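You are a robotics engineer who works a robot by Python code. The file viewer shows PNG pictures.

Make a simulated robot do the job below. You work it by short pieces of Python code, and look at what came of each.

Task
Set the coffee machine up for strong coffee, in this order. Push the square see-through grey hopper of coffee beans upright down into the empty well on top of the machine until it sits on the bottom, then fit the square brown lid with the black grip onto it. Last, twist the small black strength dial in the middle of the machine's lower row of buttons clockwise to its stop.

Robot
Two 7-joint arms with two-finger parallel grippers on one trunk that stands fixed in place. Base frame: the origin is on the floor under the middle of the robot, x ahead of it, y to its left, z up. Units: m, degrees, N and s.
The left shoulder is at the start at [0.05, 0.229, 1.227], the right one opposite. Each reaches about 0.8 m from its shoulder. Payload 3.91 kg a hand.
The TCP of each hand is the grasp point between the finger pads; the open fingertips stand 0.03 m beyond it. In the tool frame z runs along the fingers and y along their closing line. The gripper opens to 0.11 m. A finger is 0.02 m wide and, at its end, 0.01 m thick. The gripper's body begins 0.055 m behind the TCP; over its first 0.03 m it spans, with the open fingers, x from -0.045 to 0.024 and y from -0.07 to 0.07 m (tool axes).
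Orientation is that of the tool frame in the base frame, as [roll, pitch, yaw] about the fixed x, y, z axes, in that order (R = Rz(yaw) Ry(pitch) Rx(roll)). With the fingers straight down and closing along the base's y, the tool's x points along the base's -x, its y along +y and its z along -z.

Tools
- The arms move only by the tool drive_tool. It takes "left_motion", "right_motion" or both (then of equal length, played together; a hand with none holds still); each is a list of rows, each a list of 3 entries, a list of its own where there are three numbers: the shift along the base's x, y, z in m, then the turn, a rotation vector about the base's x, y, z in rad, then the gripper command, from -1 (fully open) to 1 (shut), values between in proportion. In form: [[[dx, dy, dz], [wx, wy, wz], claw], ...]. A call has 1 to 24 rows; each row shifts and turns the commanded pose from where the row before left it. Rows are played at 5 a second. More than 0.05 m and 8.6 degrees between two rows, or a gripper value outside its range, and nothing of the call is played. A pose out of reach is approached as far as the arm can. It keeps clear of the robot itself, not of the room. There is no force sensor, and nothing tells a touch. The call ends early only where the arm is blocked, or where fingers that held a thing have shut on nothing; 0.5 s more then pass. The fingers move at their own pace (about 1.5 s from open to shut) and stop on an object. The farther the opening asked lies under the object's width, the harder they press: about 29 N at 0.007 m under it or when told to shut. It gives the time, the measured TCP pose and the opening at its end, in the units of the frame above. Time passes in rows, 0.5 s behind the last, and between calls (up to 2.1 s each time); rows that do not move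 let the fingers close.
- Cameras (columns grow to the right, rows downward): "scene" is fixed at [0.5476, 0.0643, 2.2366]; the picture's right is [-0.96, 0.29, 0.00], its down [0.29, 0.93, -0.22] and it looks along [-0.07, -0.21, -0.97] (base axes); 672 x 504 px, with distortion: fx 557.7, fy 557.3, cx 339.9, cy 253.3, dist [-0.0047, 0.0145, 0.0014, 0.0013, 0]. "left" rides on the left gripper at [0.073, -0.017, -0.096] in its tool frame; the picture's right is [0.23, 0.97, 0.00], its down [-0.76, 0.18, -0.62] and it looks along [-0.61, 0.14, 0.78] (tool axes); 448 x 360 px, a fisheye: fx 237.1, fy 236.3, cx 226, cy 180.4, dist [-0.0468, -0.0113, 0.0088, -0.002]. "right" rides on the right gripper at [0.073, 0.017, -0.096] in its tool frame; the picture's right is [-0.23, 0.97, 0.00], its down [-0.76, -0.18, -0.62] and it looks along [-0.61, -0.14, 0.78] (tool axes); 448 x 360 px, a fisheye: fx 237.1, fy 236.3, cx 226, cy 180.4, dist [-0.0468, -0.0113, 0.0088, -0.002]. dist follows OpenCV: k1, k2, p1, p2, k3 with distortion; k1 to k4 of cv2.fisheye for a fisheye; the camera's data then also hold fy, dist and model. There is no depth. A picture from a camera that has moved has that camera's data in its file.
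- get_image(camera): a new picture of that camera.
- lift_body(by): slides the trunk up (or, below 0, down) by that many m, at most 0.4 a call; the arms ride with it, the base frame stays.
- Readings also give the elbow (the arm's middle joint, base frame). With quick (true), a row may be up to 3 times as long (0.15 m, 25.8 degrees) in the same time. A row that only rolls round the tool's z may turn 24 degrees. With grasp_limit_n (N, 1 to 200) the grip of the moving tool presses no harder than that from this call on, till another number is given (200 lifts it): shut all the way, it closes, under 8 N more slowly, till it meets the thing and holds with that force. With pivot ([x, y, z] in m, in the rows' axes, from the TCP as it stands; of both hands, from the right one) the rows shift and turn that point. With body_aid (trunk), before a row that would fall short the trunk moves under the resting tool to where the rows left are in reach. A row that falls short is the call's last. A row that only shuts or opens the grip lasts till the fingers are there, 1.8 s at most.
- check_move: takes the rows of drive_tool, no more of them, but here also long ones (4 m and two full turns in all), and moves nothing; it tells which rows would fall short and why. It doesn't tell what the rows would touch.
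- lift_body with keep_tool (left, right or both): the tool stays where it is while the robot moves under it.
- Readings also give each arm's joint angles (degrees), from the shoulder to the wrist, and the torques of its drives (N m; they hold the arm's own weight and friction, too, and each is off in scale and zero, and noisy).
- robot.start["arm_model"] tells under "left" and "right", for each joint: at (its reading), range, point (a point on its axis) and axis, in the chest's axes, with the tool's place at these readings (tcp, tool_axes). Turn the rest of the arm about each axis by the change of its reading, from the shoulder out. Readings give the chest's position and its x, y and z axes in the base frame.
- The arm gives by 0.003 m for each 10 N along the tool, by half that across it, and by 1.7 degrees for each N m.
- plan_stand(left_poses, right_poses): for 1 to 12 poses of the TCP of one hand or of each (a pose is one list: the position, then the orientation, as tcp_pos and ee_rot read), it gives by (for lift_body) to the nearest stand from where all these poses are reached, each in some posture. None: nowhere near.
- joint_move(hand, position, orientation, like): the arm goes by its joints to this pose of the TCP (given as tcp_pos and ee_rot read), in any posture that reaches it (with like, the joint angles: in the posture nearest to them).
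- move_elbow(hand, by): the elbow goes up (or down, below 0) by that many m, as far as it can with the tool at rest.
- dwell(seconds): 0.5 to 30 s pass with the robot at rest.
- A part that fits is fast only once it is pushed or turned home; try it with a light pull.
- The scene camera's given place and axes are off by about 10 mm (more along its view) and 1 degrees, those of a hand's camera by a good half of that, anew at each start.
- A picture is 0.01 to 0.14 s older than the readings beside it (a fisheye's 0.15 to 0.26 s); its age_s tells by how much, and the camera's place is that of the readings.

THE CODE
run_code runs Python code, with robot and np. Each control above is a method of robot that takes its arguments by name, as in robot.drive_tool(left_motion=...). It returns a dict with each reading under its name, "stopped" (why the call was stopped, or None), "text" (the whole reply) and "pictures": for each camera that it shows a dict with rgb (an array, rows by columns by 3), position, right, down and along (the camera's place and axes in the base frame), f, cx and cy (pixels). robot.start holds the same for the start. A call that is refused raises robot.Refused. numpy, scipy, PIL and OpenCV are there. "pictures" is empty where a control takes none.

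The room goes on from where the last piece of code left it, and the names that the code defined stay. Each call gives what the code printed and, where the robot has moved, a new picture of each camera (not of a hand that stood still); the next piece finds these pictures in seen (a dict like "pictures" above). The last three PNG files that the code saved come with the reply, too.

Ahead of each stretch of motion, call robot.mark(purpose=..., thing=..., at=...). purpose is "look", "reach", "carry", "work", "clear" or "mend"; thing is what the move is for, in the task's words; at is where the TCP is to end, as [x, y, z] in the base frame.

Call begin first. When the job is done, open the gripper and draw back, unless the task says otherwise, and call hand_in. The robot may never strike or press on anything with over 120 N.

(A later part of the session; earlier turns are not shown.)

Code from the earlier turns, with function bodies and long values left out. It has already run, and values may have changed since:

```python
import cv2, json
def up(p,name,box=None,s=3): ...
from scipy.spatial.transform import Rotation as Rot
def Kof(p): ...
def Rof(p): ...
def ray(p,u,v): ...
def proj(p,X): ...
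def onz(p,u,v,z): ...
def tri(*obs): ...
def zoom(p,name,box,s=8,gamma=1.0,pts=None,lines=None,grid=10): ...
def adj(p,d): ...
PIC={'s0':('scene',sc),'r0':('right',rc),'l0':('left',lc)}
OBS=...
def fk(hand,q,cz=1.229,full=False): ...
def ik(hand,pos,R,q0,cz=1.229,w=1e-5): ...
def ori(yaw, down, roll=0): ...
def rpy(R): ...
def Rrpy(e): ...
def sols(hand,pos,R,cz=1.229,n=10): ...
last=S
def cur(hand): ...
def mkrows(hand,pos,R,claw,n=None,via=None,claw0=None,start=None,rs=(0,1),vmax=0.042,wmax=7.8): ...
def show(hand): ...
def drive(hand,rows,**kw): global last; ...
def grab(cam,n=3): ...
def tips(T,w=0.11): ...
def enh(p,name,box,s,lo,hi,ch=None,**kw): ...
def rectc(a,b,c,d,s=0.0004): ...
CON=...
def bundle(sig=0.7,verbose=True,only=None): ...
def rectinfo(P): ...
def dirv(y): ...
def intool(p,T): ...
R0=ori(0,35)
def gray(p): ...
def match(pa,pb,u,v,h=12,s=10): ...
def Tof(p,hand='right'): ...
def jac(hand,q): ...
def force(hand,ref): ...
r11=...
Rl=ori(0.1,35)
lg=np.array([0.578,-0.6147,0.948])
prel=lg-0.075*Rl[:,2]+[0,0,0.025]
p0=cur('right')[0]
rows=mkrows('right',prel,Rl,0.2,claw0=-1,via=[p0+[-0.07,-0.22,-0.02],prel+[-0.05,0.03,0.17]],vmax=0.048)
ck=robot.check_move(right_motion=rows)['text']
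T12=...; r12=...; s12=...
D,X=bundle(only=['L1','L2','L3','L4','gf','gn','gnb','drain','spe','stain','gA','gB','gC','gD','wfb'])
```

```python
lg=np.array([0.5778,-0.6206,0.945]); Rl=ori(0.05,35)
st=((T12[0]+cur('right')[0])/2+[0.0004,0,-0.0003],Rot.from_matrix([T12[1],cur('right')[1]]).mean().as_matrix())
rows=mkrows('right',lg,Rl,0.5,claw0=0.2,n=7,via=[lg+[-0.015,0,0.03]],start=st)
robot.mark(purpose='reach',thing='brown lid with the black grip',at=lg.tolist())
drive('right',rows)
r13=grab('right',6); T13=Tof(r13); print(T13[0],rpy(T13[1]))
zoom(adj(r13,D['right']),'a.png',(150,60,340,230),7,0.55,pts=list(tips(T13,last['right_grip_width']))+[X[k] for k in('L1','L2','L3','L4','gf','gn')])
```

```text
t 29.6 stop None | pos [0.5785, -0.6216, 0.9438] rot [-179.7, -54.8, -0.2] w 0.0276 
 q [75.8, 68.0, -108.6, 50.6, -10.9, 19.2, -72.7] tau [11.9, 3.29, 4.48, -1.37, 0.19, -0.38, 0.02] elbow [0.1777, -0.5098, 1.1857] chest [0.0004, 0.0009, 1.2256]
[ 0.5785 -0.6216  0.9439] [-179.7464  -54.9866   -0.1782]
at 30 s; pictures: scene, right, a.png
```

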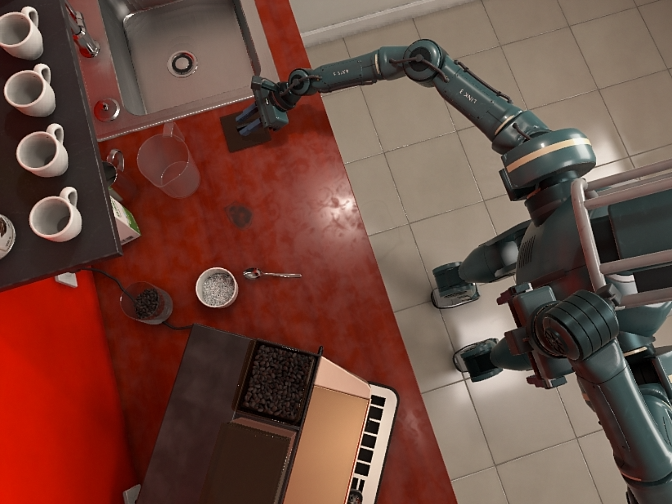

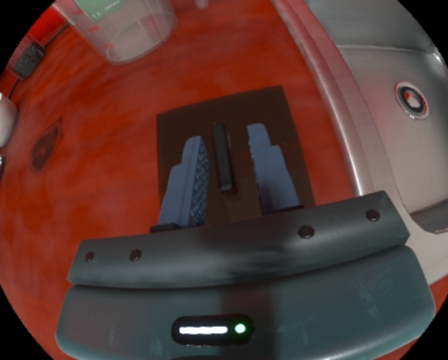

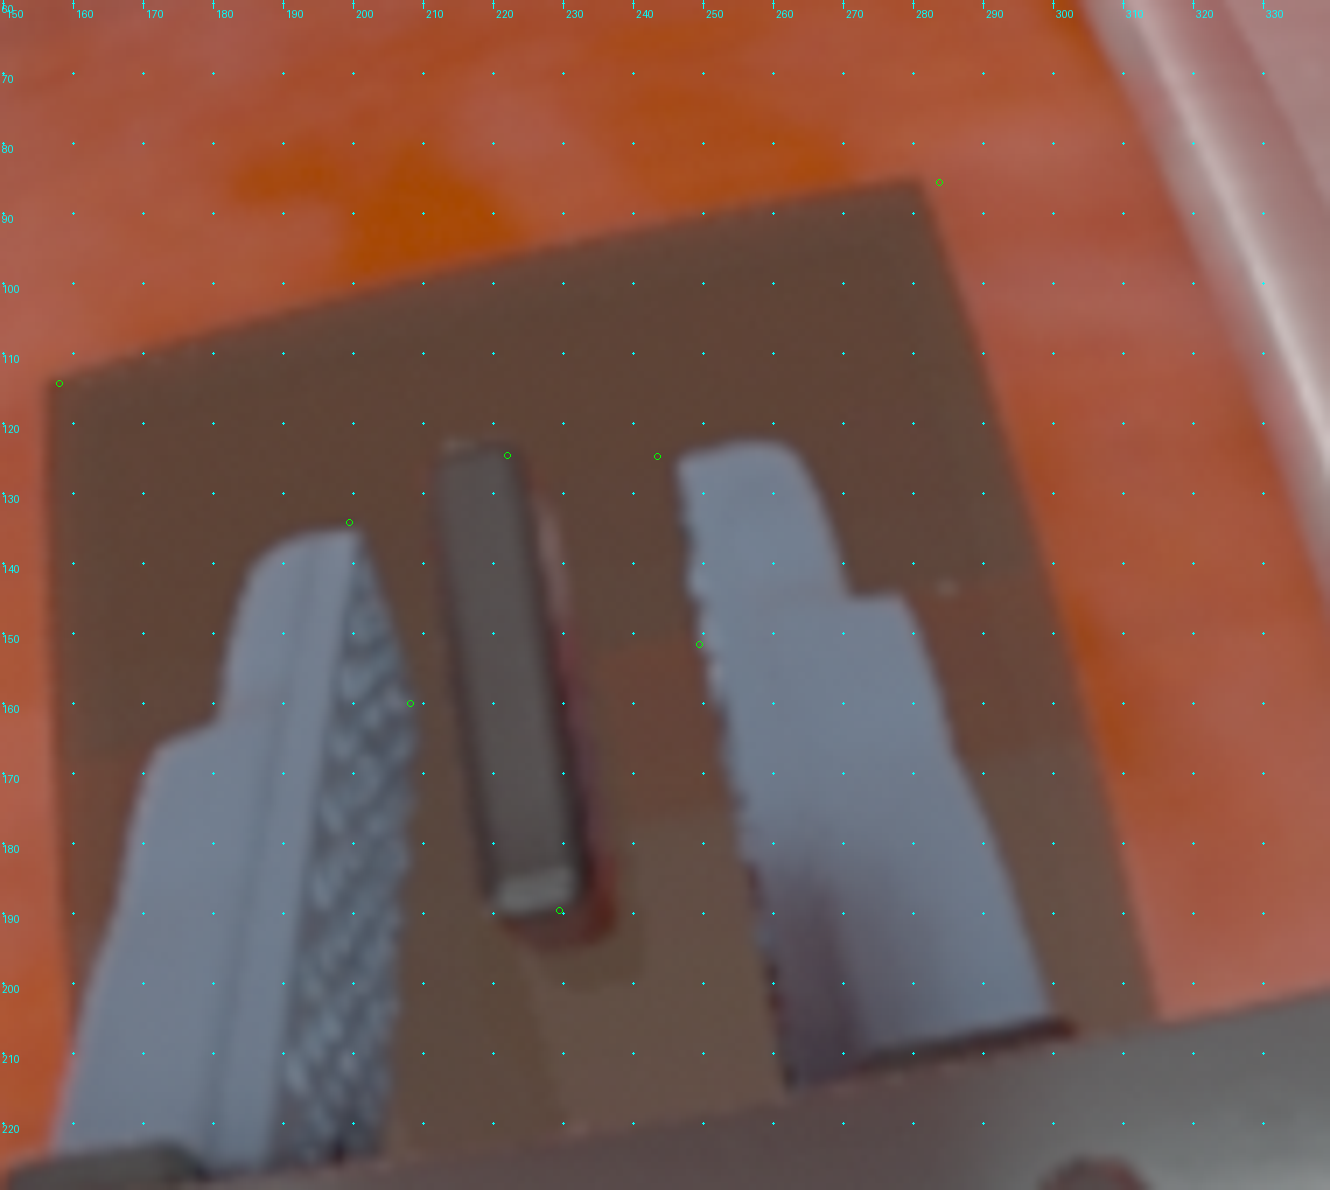

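```python
ref=last
robot.mark(purpose='reach',thing='brown lid with the black grip',at=[0.5785,-0.620,0.940])
drive('right',[[[0,0.001,-0.002],[0,0,0.002],0.6],[[0,0.0008,-0.002],[0,0,0.002],0.7],[[0,0,0],[0,0,0],1]])
print(force('right',ref))
r14=grab('right',6); s14=grab('scene'); T14=Tof(r14); print(T14[0],rpy(T14[1]))
zoom(adj(r14,D['right']),'a.png',(150,60,340,230),7,0.55,pts=list(tips(T14,last['right_grip_width']))+[X[k] for k in('L1','L2','L3','L4','gf','gn')])
def ortho(p,z,x0,x1,y0,y1,s=0.001):
    xs=np.arange(x0,x1,s); ys=np.arange(y0,y1,s); G=np.array([[x,y,z] for x in xs for y in ys]); uv=proj(p,G).reshape(len(xs),len(ys),2).astype(np.float32)
    return cv2.remap(np.asarray(p['rgb']).astype(np.float32),uv[...,0],uv[...,1],cv2.INTER_LINEAR)
a,b=adj(r12,D['right']),adj(r13,D['right'])
for z in np.arange(0.890,0.921,0.003):
    out=[]
    for box in [(0.56,0.72,-0.54,-0.36),(0.66,0.72,-0.68,-0.58)]:
        A=ortho(a,z,*box);B=ortho(b,z,*box); A=A[...,0]-A[...,2];B=B[...,0]-B[...,2]
        A=cv2.GaussianBlur(A,(0,0),1.5)-cv2.GaussianBlur(A,(0,0),10);B=cv2.GaussianBlur(B,(0,0),1.5)-cv2.GaussianBlur(B,(0,0),10)
        m=cv2.matchTemplate(B,A[8:-8,8:-8],cv2.TM_CCOEFF_NORMED); out.append((np.array(np.unravel_index(m.argmax(),m.shape))-8,round(float(m.max()),3)))
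    print(round(z,3),out)
```

```text
t 30.8 stop None | pos [0.5776, -0.6184, 0.9438] rot [179.9, -55.2, -0.2] w 0.009 
 q [75.4, 68.3, -108.1, 51.8, -10.7, 18.1, -73.1] tau [7.93, 3.07, 2.29, -1.13, -0.16, -0.11, -0.04] elbow [0.1763, -0.5093, 1.1856] chest [0.0002, -0.0007, 1.2263]
[-0.1628  0.9249  7.1719]
[ 0.5765 -0.619   0.943 ] [-179.8307  -55.2718   -0.2653]
0.89 [(array([0, 8]), 0.641), (array([0, 3]), 0.992)]
0.893 [(array([0, 7]), 0.673), (array([0, 3]), 0.99)]
0.896 [(array([1, 5]), 0.71), (array([1, 3]), 0.989)]
0.899 [(array([1, 4]), 0.75), (array([1, 3]), 0.986)]
0.902 [(array([1, 3]), 0.792), (array([1, 2]), 0.987)]
0.905 [(array([1, 1]), 0.836), (array([1, 2]), 0.988)]
0.908 [(array([1, 0]), 0.878), (array([1, 2]), 0.986)]
0.911 [(array([ 2, -1]), 0.914), (array([1, 2]), 0.983)]
0.914 [(array([ 2, -3]), 0.937), (array([0, 1]), 0.985)]
0.917 [(array([ 2, -4]), 0.947), (array([0, 1]), 0.986)]
0.92 [(array([ 2, -6]), 0.946), (array([0, 1]), 0.985)]
at 31 s; pictures: scene, right, a.png
```

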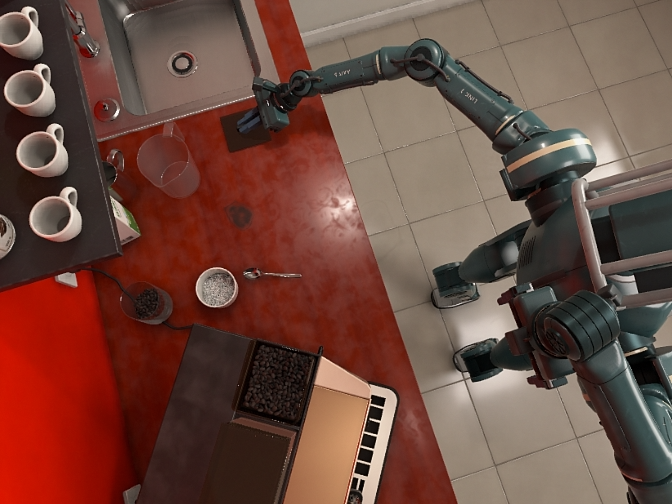

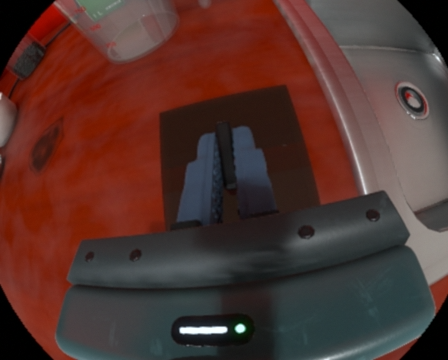

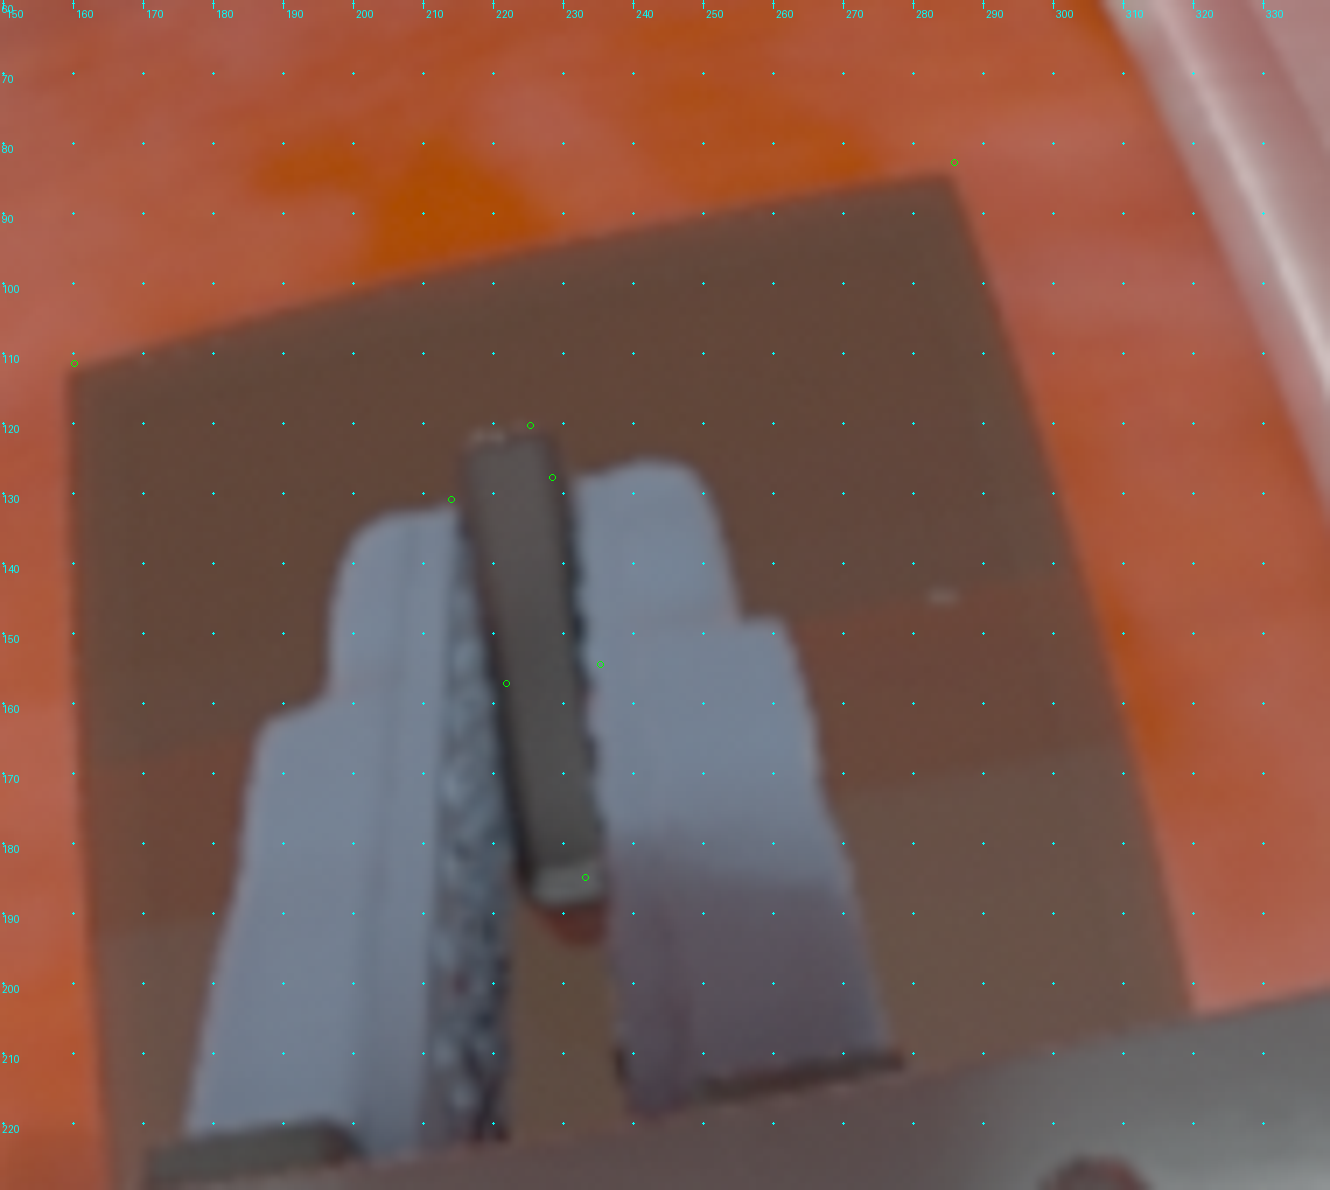

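```python
a14=adj(r14,D['right']); a12=adj(r12,D['right'])
for z in (0.913,0.915,0.917):
    c=[onz(a12,*uv,z) for uv in [(190.3,99.5),(275.3,81.3),(198.7,191.5)]]
    f=[onz(a14,*uv,z)-T14[0] for uv in [(159,112.7),(285.7,84),(165,223),(320,204)]]
    gr=[onz(a14,*uv,z+0.02)-T14[0] for uv in [(222,121.3),(230.5,188.3)]]
    print(z,'r12 size',np.linalg.norm(c[0]-c[1]).round(4),np.linalg.norm(c[0]-c[2]).round(4),'r14',np.array(f)[:,:2].round(4).tolist(),'grip',np.array(gr)[:,:2].round(4).tolist())
from math import comb
def arcrows(p0,Ra,pos,R,claw,via,n=2,claw0=None,rs=(0,1),vmax=0.048,wmax=8.2,acc=0.2):
    ctrl=np.array([p0]+[np.array(v) for v in via]+[pos]); k=len(ctrl)-1
    u=np.linspace(0,1,400)[:,None]; C=sum(comb(k,i)*(1-u)**(k-i)*u**i*ctrl[i] for i in range(k+1))
    L=np.r_[0,np.cumsum(np.linalg.norm(np.diff(C,axis=0),axis=1))]; L/=L[-1]; rv=Rot.from_matrix(R@Ra.T).as_rotvec(); a=acc; v=1/(1-a)
    for N in range(n,60):
        t=np.linspace(0,1,N+1); s=np.where(t<a,v*t*t/(2*a),np.where(t>1-a,1-v*(1-t)**2/(2*a),v*(t-a/2)))
        P=np.c_[[np.interp(s,L,C[:,i]) for i in range(3)]].T; sr=np.clip((s-rs[0])/(rs[1]-rs[0]),0,1)
        dP=np.diff(P,axis=0); dW=np.diff(sr)[:,None]*rv
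        if np.linalg.norm(dP,axis=1).max()<=vmax and np.degrees(np.linalg.norm(dW,axis=1).max())<=wmax: break
    c0=claw if claw0 is None else claw0
    return [[dP[i].tolist(),dW[i].tolist(),float(c0+(claw-c0)*min(1,(i+1)/max(1,N*0.7)))] for i in range(N)]
gc=np.mean([X[k] for k in('gA','gB','gC','gD')],0); gy=58.4; Rg=ori(gy,35)
prep=np.r_[gc[:2],1.415]-0.07*dirv(gy)
st=(T14[0]+[0.0008,0,-0.003],T14[1])
rows=arcrows(*st,prep,Rg,1,[st[0]+[-0.02,0,0.16],prep-0.36*dirv(gy+18)+[0,0,-0.02],prep-0.2*dirv(gy)+[0,0,0.02]],rs=(0.05,0.88))
Pp=st[0]+np.cumsum([r[0] for r in rows],0); print(len(rows)); print(np.c_[Pp,(Pp-gc)@dirv(gy),(Pp-gc)@dirv(gy+90)])
print(robot.check_move(right_motion=rows)['text'])
```

```text
0.913 r12 size 0.1028 0.1135 r14 [[0.0713, 0.0506], [0.0712, -0.0523], [-0.0173, 0.0505], [-0.0227, -0.0519]] grip [[0.0365, -0.0012], [-0.0068, 0.0]]
0.915 r12 size 0.1019 0.1125 r14 [[0.0698, 0.0497], [0.0697, -0.0518], [-0.0176, 0.0496], [-0.0229, -0.0514]] grip [[0.0353, -0.0015], [-0.0073, -0.0002]]
0.917 r12 size 0.101 0.1114 r14 [[0.0683, 0.0488], [0.0682, -0.0513], [-0.0179, 0.0487], [-0.0232, -0.0509]] grip [[0.0341, -0.0017], [-0.0078, -0.0005]]
22
[[ 0.5766 -0.6189  0.9454 -0.5901 -0.2783]
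 [ 0.5746 -0.6175  0.9615 -0.59   -0.2759]
 [ 0.5714 -0.6124  0.9881 -0.5873 -0.2705]
 [ 0.5672 -0.601   1.0241 -0.5798 -0.2609]
 [ 0.5622 -0.5822  1.0669 -0.5664 -0.2468]
 [ 0.5574 -0.5592  1.1086 -0.5493 -0.2307]
 [ 0.5529 -0.5331  1.1485 -0.5295 -0.2132]
 [ 0.5488 -0.5045  1.1867 -0.5073 -0.1946]
 [ 0.545  -0.4735  1.223  -0.4829 -0.1752]
 [ 0.5418 -0.4404  1.2575 -0.4564 -0.1551]
 [ 0.5392 -0.4051  1.2898 -0.4277 -0.1344]
 [ 0.5375 -0.3678  1.3196 -0.3967 -0.1134]
 [ 0.5371 -0.3282  1.3466 -0.3633 -0.0924]
 [ 0.5384 -0.2866  1.3703 -0.3271 -0.0717]
 [ 0.542  -0.2431  1.3899 -0.2882 -0.0519]
 [ 0.5487 -0.1981  1.4047 -0.2464 -0.034 ]
 [ 0.5592 -0.1524  1.4142 -0.2019 -0.019 ]
 [ 0.5737 -0.1079  1.4184 -0.1564 -0.0081]
 [ 0.5887 -0.0729  1.4184 -0.1188 -0.0025]
 [ 0.6012 -0.0488  1.4169 -0.0917 -0.0005]
 [ 0.6093 -0.0347  1.4155 -0.0754 -0.    ]
 [ 0.6121 -0.0301  1.415  -0.07   -0.    ]]
every row is in reach
at 31 s; pictures: scene
```

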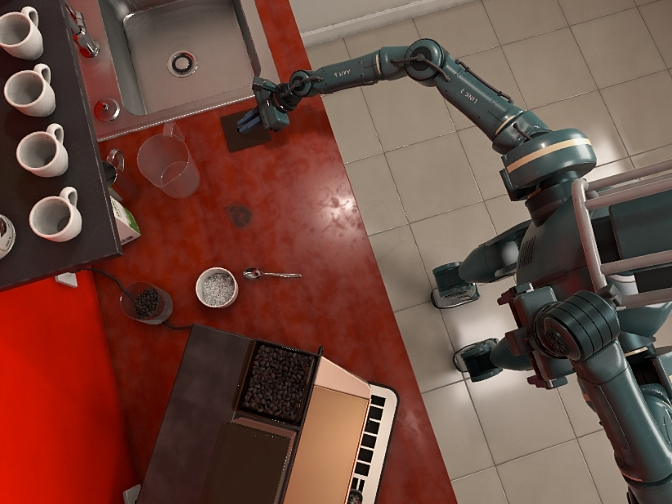

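```python
robot.mark(purpose='carry',thing='brown lid with the black grip',at=prep.tolist())
drive('right',rows)
r15=grab('right',8); s15=grab('scene',6); T15=Tof(r15); print(T15[0],rpy(T15[1]),prep)
GP=np.array([X[k] for k in('gA','gB','gC','gD')])
def lid(T,dz=0):
    R=T[1]@R0.T; return np.array([T[0]+R@[0.0137+sx*0.056,sy*0.051,-0.028+dz] for sx,sy in[(1,1),(1,-1),(-1,-1),(-1,1),(1,1)]])
zoom(adj(r15,D['right']),'a.png',(140,40,340,230),7,0.5,pts=np.vstack([GP,lid(T15)]))
zoom(adj(s15,D['scene']),'b.png',(215,290,345,445),8,0.5,pts=np.vstack([GP,lid(T15)]+[T15[0]+T15[1]@X[n] for n in('led','scr1','scr4')]))
```

```text
t 35.7 stop None | pos [0.6119, -0.0312, 1.4142] rot [179.8, -54.4, 58.8] w 0.009 
 q [125.0, 17.6, -97.5, 49.9, -44.6, 63.1, -24.0] tau [16.62, 0.17, 4.58, -1.94, 0.31, -0.88, 0.02] elbow [0.3002, -0.2996, 1.3956] chest [0.0, 0.0008, 1.2255]
[ 0.6109 -0.0298  1.4147] [179.9631 -54.5573  58.5487] [ 0.6121 -0.0301  1.415 ]
at 36 s; pictures: scene, right, a.png, b.png
```

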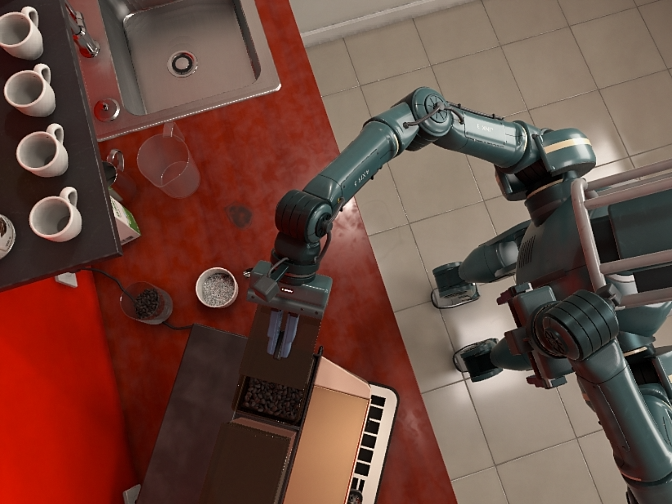

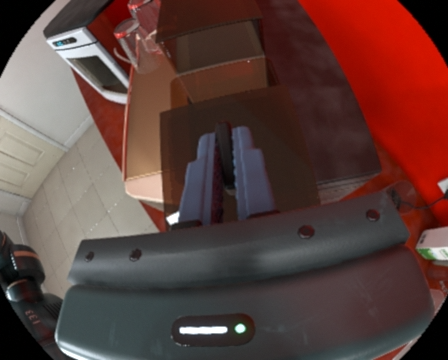

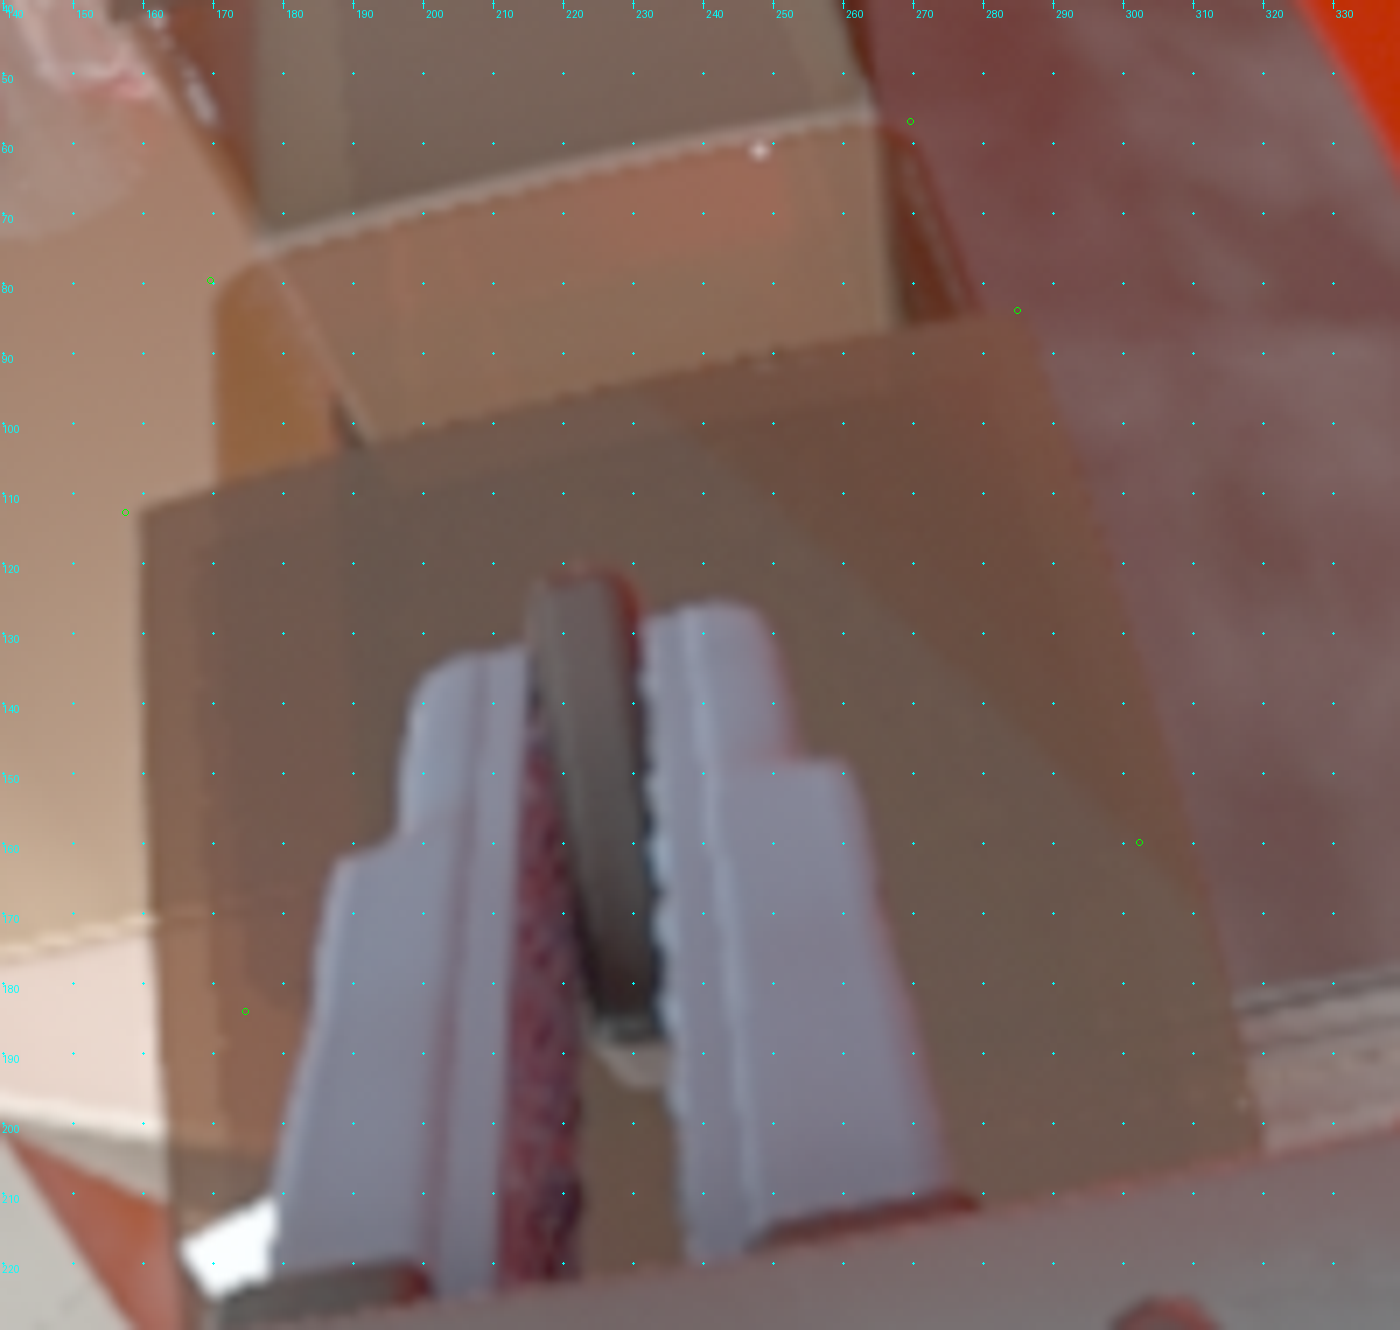

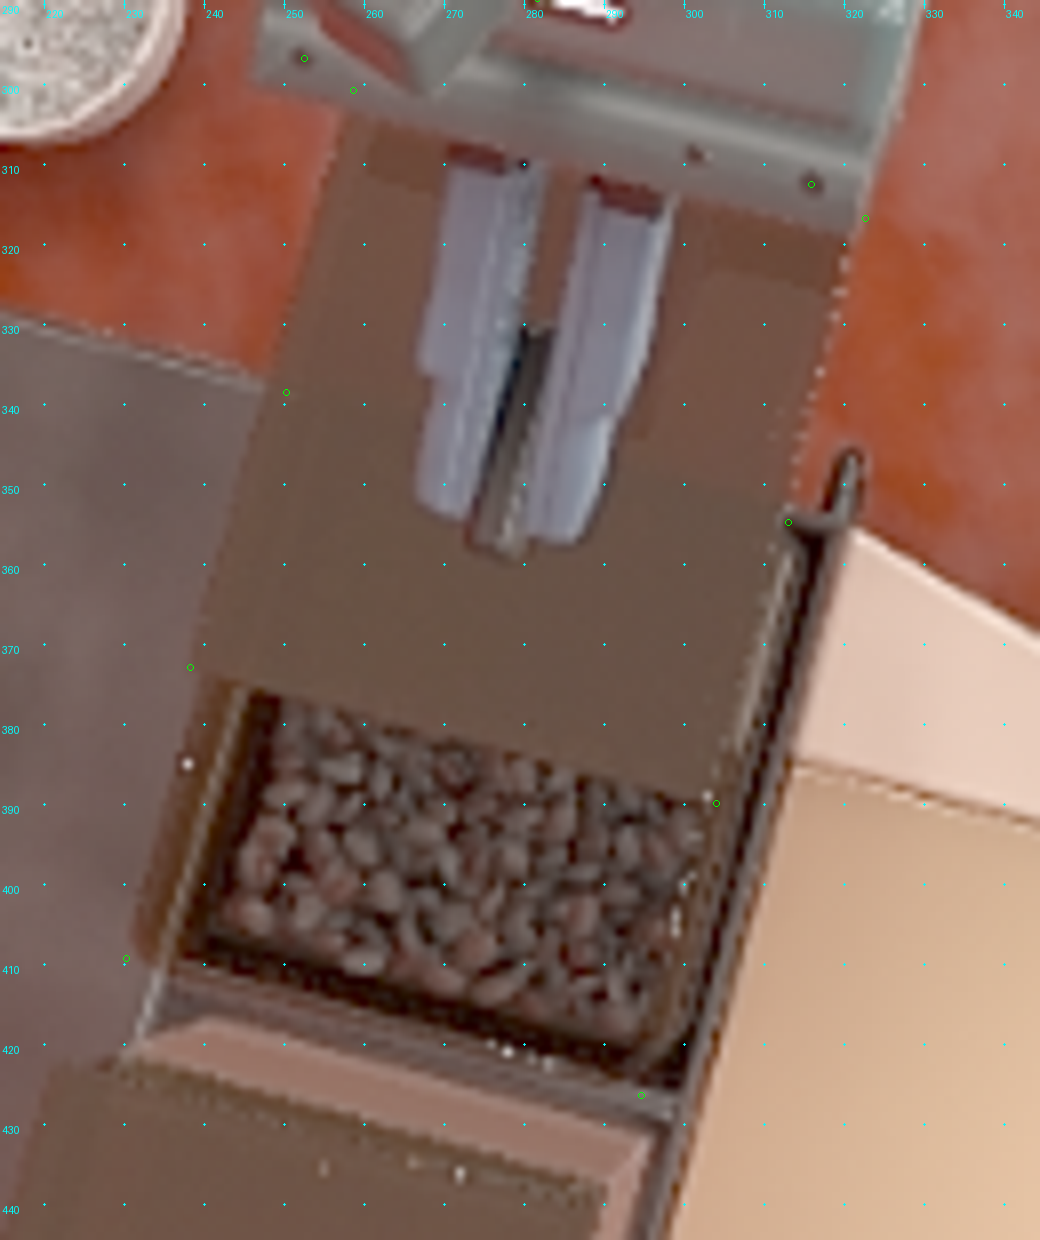

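```python
a15=adj(r15,D['right']); q15=adj(s15,D['scene']); zl=lid(T15)[0,2]
B=np.c_[dirv(gy),dirv(gy+90)]
def loc(p,uvs,z): return np.array([(onz(p,*uv,z)-gc)@B for uv in uvs])
for nm,p,l,h in (('hand',a15,[(159,112.7),(285.7,84),(162.7,197),(319.7,204)],[(169.8,79.5),(269,56.3),(170.5,108),(279.5,84)]),('scene',q15,[(303.3,390),(237.8,372.8),(321.7,319),(257.3,304)],[(295.2,426),(229.7,409),(313.5,355.3),(250.3,338.7)])):
    L=loc(p,l,zl);H=loc(p,h,gc[2]); print(nm,'\nlid',L.round(4).tolist(),'\nhop',H.round(4).tolist(),'\n need',H[:2].mean(0)-L[:2].mean(0))
print(tri((a15,159,112.7),(q15,303.3,390)),tri((a15,285.7,84),(q15,237.8,372.8)),zl)
print(rpy(T14[1]),rpy(T13[1]))
```

```text
hand 
lid [[-0.0015, 0.051], [-0.001, -0.0503], [-0.0703, 0.0509], [-0.0933, -0.0504]] 
hop [[0.055, 0.0506], [0.0558, -0.0505], [0.0185, 0.0505], [0.0185, -0.0508]] 
 need [ 0.0566 -0.0003]
scene 
lid [[-0.0006, 0.0512], [-0.0009, -0.0506], [-0.1095, 0.0514], [-0.1077, -0.0507]] 
hop [[0.0542, 0.0514], [0.0546, -0.0518], [-0.0543, 0.0516], [-0.0549, -0.0508]] 
 need [ 0.0552 -0.0005]
(array([0.6048, 0.0558, 1.3852]), array([0.0001, 0.0001])) (array([0.6913, 0.0024, 1.386 ]), array([0.0001, 0.0001])) 1.386153177168854
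[-179.8307  -55.2718   -0.2653] [-179.7464  -54.9866   -0.1782]
at 36 s; pictures: none, as the robot has not moved
```

```python
Rm=Rot.from_matrix([T15[1],cur('right')[1]]).mean().as_matrix()
Rg=ori(rpy(Rm)[2]+0.1,34.8)
d=0.056*dirv(gy)-0.0004*dirv(gy+90); tp=T15[0]+d+[0,0,-0.014]
rows=arcrows(T15[0],Rm,tp,Rg,1,[T15[0]+d*0.9],n=6,acc=0.35)
robot.mark(purpose='carry',thing='brown lid onto the hopper',at=tp.tolist())
drive('right',rows)
r16=grab('right',10); s16=grab('scene',8); T16=Tof(r16); print(T16[0],rpy(T16[1]),tp)
a16=adj(r16,D['right']); q16=adj(s16,D['scene'])
print(((lid(T16)-gc)@B).round(4),lid(T16)[:,2])
enh(a16,'a.png',(140,60,340,230),7,np.array([10,8,5]),np.array([90,60,50]),pts=GP)
zoom(q16,'b.png',(215,320,335,445),9,0.5,pts=np.vstack([GP+[0,0,lid(T16)[0,2]-gc[2]]]+[T16[0]+T16[1]@X[n] for n in('led','scr1','scr4')]))
```

```text
t 37.3 stop None | pos [0.6414, 0.0154, 1.3998] rot [179.7, -55.2, 58.9] w 0.009 
 q [120.9, 6.1, -96.2, 34.7, -44.5, 63.7, -28.2] tau [17.03, 0.71, 3.7, -1.82, 0.4, -0.82, 0.01] elbow [0.3163, -0.2428, 1.3831] chest [0.0001, 0.0008, 1.2255]
[0.6413 0.0154 1.4006] [179.8104 -55.3091  58.8262] [0.6406 0.0177 1.4007]
[[ 0.0536  0.0502]
 [ 0.0541 -0.0518]
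 [-0.0579 -0.0523]
 [-0.0584  0.0497]
 [ 0.0536  0.0502]] [1.3728 1.373  1.3724 1.3722 1.3728]
at 37 s; pictures: scene, right, a.png, b.png
```

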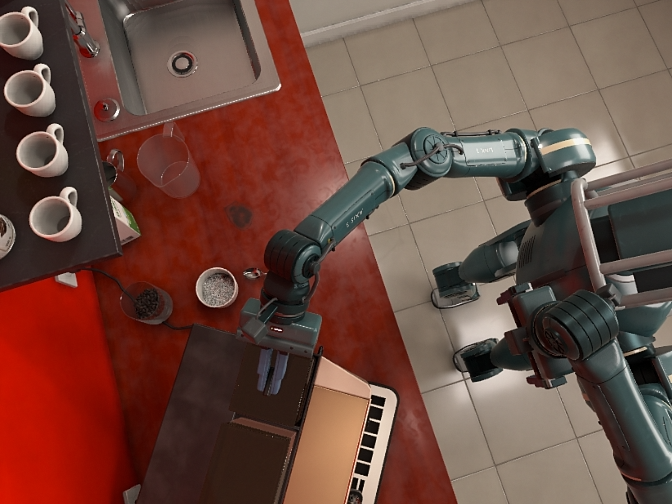

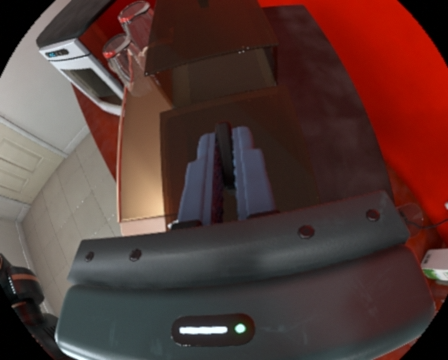

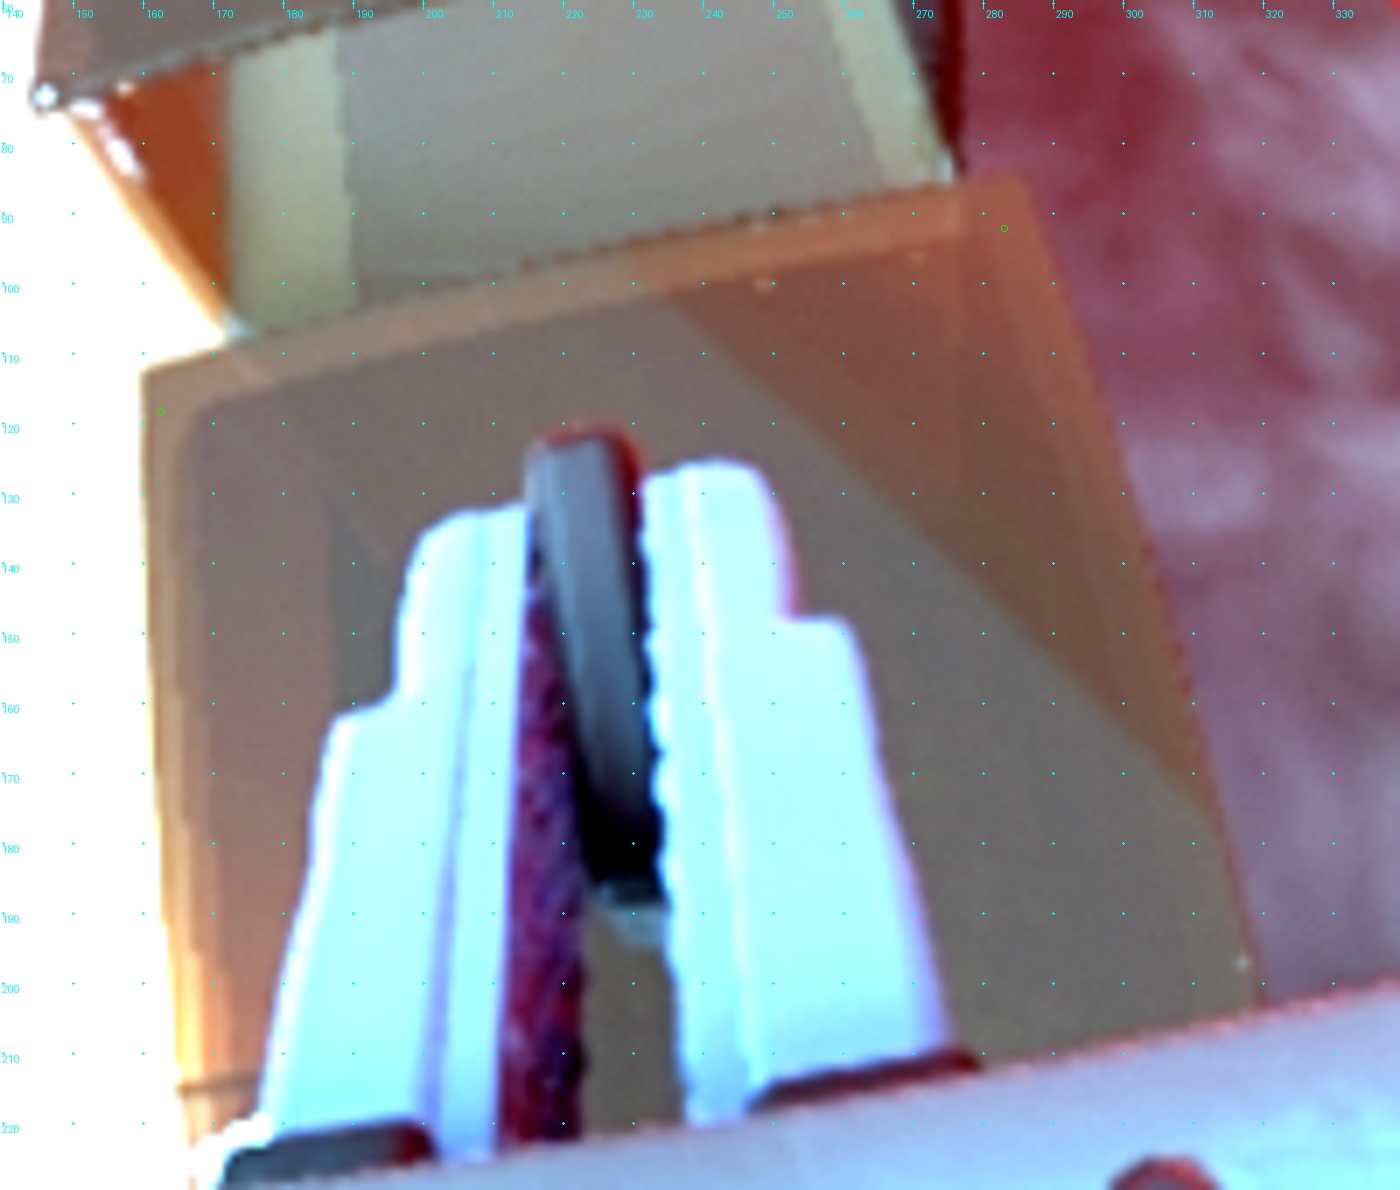

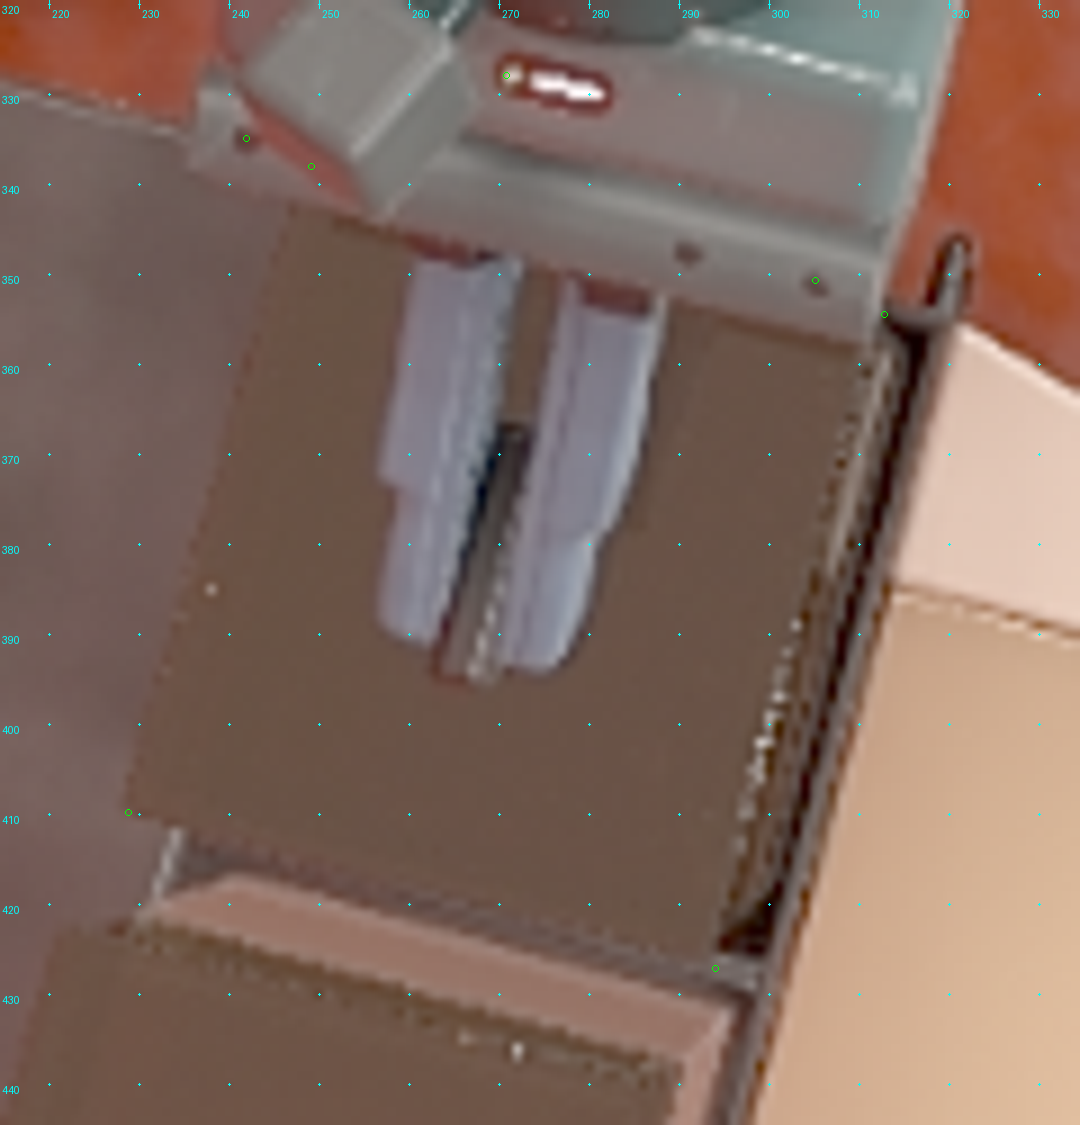

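```python
m=np.array([0,0.]); 
A,Bq=gray(s15),gray(s16)
def shift(A,Bq,u,v,du,dv,h=12,s=5):
    m=cv2.matchTemplate(Bq[v+dv-h-s:v+dv+h+s+1,u+du-h-s:u+du+h+s+1],A[v-h:v+h+1,u-h:u+h+1],cv2.TM_CCOEFF_NORMED)
    j,i=np.unravel_index(m.argmax(),m.shape); f=lambda a,b,c:0.5*(a-c)/(a-2*b+c)
    return u+du+i-s+f(*m[j,i-1:i+2]),v+dv+j-s+f(*m[j-1:j+2,i])
uv=shift(A,Bq,278,348,-9,37,14)
mv=(onz(q16,*uv,T16[0][2]-0.003)-onz(q15,278,348,T15[0][2]-0.003))@B; print('moved',mv)
c=np.clip(np.array([0.0563,-0.0003])-mv,-0.0015,0.0015)*0.6+0.4*np.array([0.0013,0.0012]); print(c)
dc=B@c; ref=last
robot.mark(purpose='work',thing='brown lid onto the hopper',at=(T16[0]+dc-[0,0,0.009]).tolist())
drive('right',[[(dc+[0,0,-0.0015]).tolist(),[0,0,0],1]]+[[[0,0,-0.0025],[0,0,0],1]]*4)
print(force('right',ref))
r17=grab('right',10); s17=grab('scene',8); T17=Tof(r17); print(T17[0],rpy(T17[1]))
print(((lid(T17)-gc)@B).round(4),lid(T17)[:,2])
enh(adj(r17,D['right']),'a.png',(140,60,340,230),7,np.array([10,8,5]),np.array([90,60,50]),pts=GP)
zoom(adj(s17,D['scene']),'b.png',(215,320,335,445),9,0.5,pts=np.vstack([GP+[0,0,lid(T17)[0,2]-gc[2]]]))
```

```text
moved [ 0.0543 -0.0018]
[0.0014 0.0014]
t 38.6 stop None | pos [0.6407, 0.0174, 1.3937] rot [-180.0, -55.4, 58.4] w 0.009 
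 q [120.5, 7.6, -96.5, 38.1, -45.0, 61.7, -27.0] tau [11.75, -0.01, 1.38, -0.08, -0.16, 0.7, -0.12] elbow [0.3191, -0.2514, 1.3848] chest [-0.0004, -0.0003, 1.2262]
[2.0089 1.2773 9.2754]
[0.6406 0.018  1.3937] [-179.9211  -55.5266   58.5116]
[[ 0.0556  0.0521]
 [ 0.056  -0.0499]
 [-0.056  -0.0502]
 [-0.0564  0.0518]
 [ 0.0556  0.0521]] [1.3664 1.3664 1.3653 1.3654 1.3664]
at 39 s; pictures: scene, right, a.png, b.png
```

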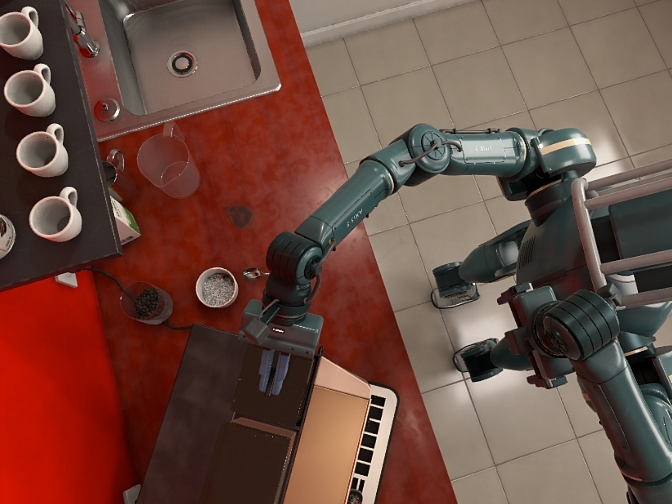

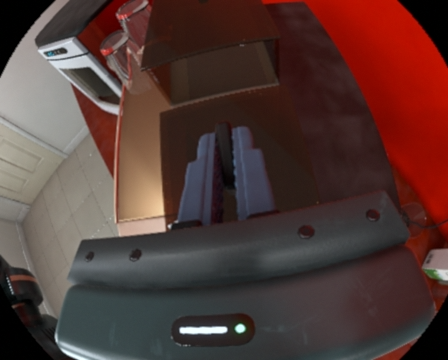

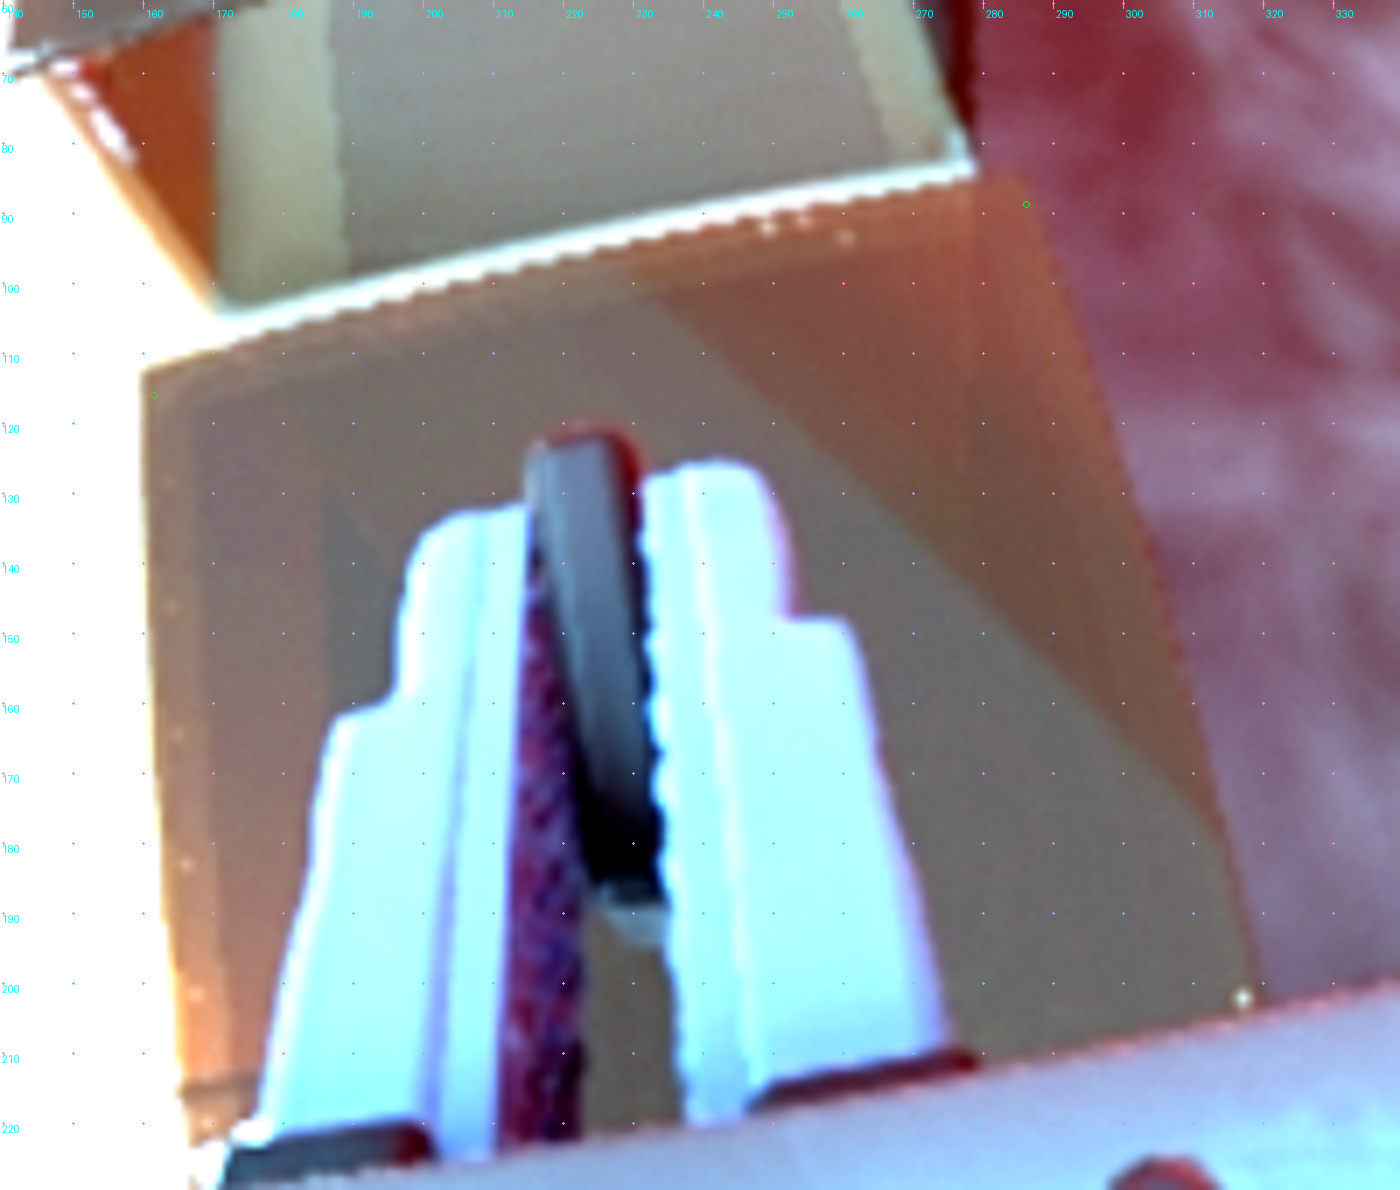

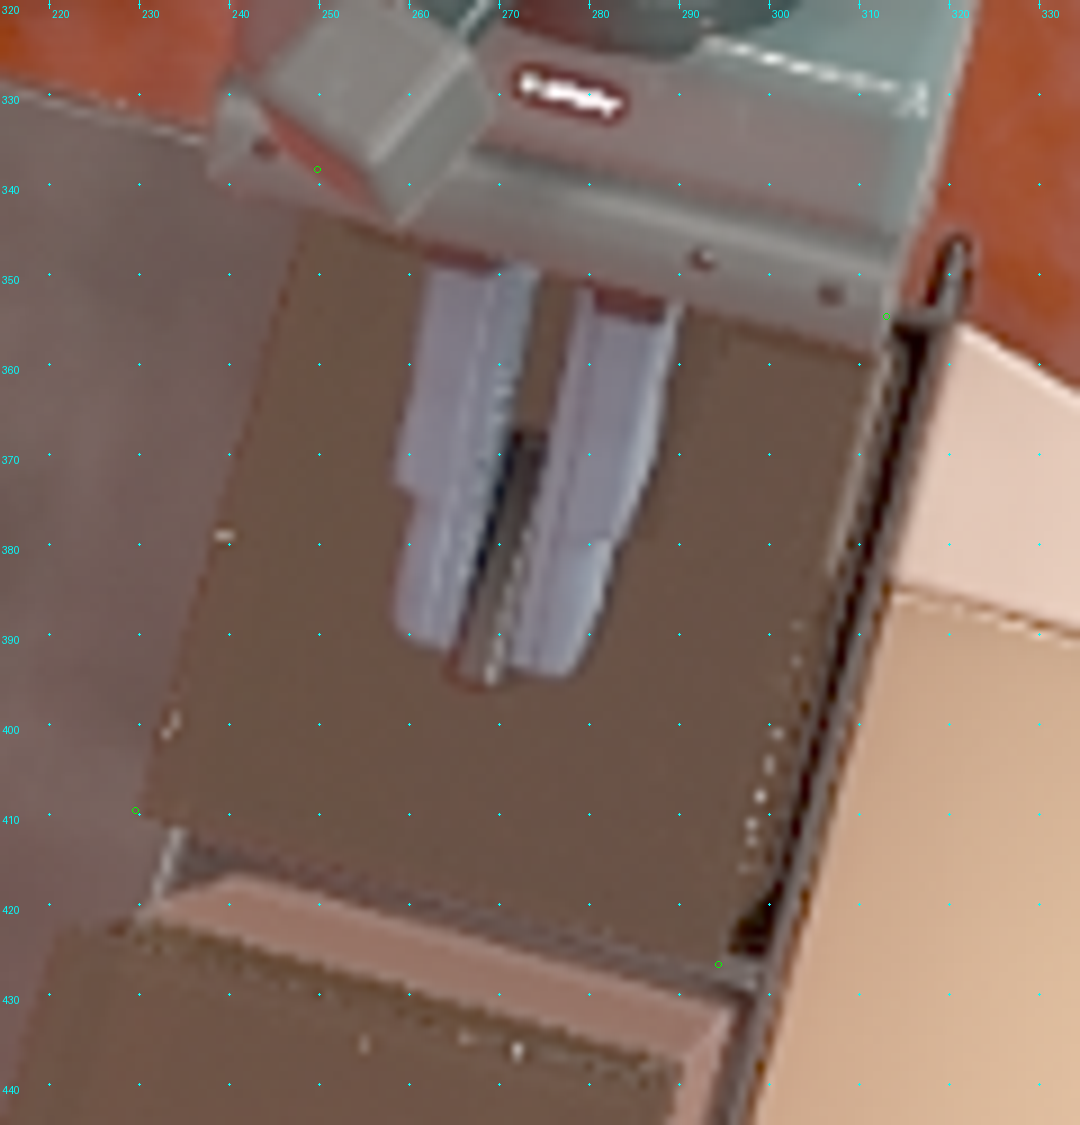

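```python
robot.mark(purpose='work',thing='press the lid home',at=[0.6408,0.0175,1.391])
drive('right',[[[0.0002,0.0001,-0.0025],[0,0,0],1]]*4)
print(force('right',ref))
r18=grab('right',10); s18=grab('scene',8); T18=Tof(r18); print(T18[0],rpy(T18[1]))
UV=[(143,70),(170,103),(277,40),(276,80),(130,220),(75,40),(285,90),(162,113)]
for uv in UV: print(uv,match(r17,r18,*uv,h=9,s=8).round(2),match(r17,r16,*uv,h=9,s=8).round(2))
enh(adj(r18,D['right']),'a.png',(140,60,340,230),7,np.array([10,8,5]),np.array([90,60,50]),pts=GP)
zoom(adj(s18,D['scene']),'b.png',(215,320,335,445),9,0.5,pts=np.vstack([GP+[0,0,lid(T18)[0,2]-gc[2]]]))
```

```text
t 39.5 stop None | pos [0.6403, 0.0172, 1.3933] rot [179.3, -56.1, 58.9] w 0.0094 
 q [120.3, 8.4, -96.5, 39.7, -45.3, 60.3, -26.7] tau [2.07, -2.11, -2.32, 3.07, -0.79, 3.19, 0.02] elbow [0.3189, -0.2537, 1.38] chest [-0.0009, 0.001, 1.2266]
[ 3.982   1.3716 25.3176]
[0.6396 0.017  1.3932] [179.3729 -56.241   58.9715]
(143, 70) [ 0.78 -0.89  0.85] [3.28 5.47 0.82]
(170, 103) [ 0.74 -0.18  0.98] [-0.77  0.1   0.82]
(277, 40) [ 0.04 -0.15  0.95] [-1.84  7.18  0.92]
(276, 80) [0.03 0.14 0.97] [-2.78 -0.03  0.72]
(130, 220) [-1.03  0.    0.99] [ 5.3  -0.9   0.95]
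(75, 40) [0.4  0.6  0.97] [1.46 1.2  0.96]
(285, 90) [0.1  0.7  0.96] [-2.88  0.72  0.59]
(162, 113) [0.01 0.05 0.99] [-0.14  0.06  0.98]
at 40 s; pictures: scene, a.png, b.png
```

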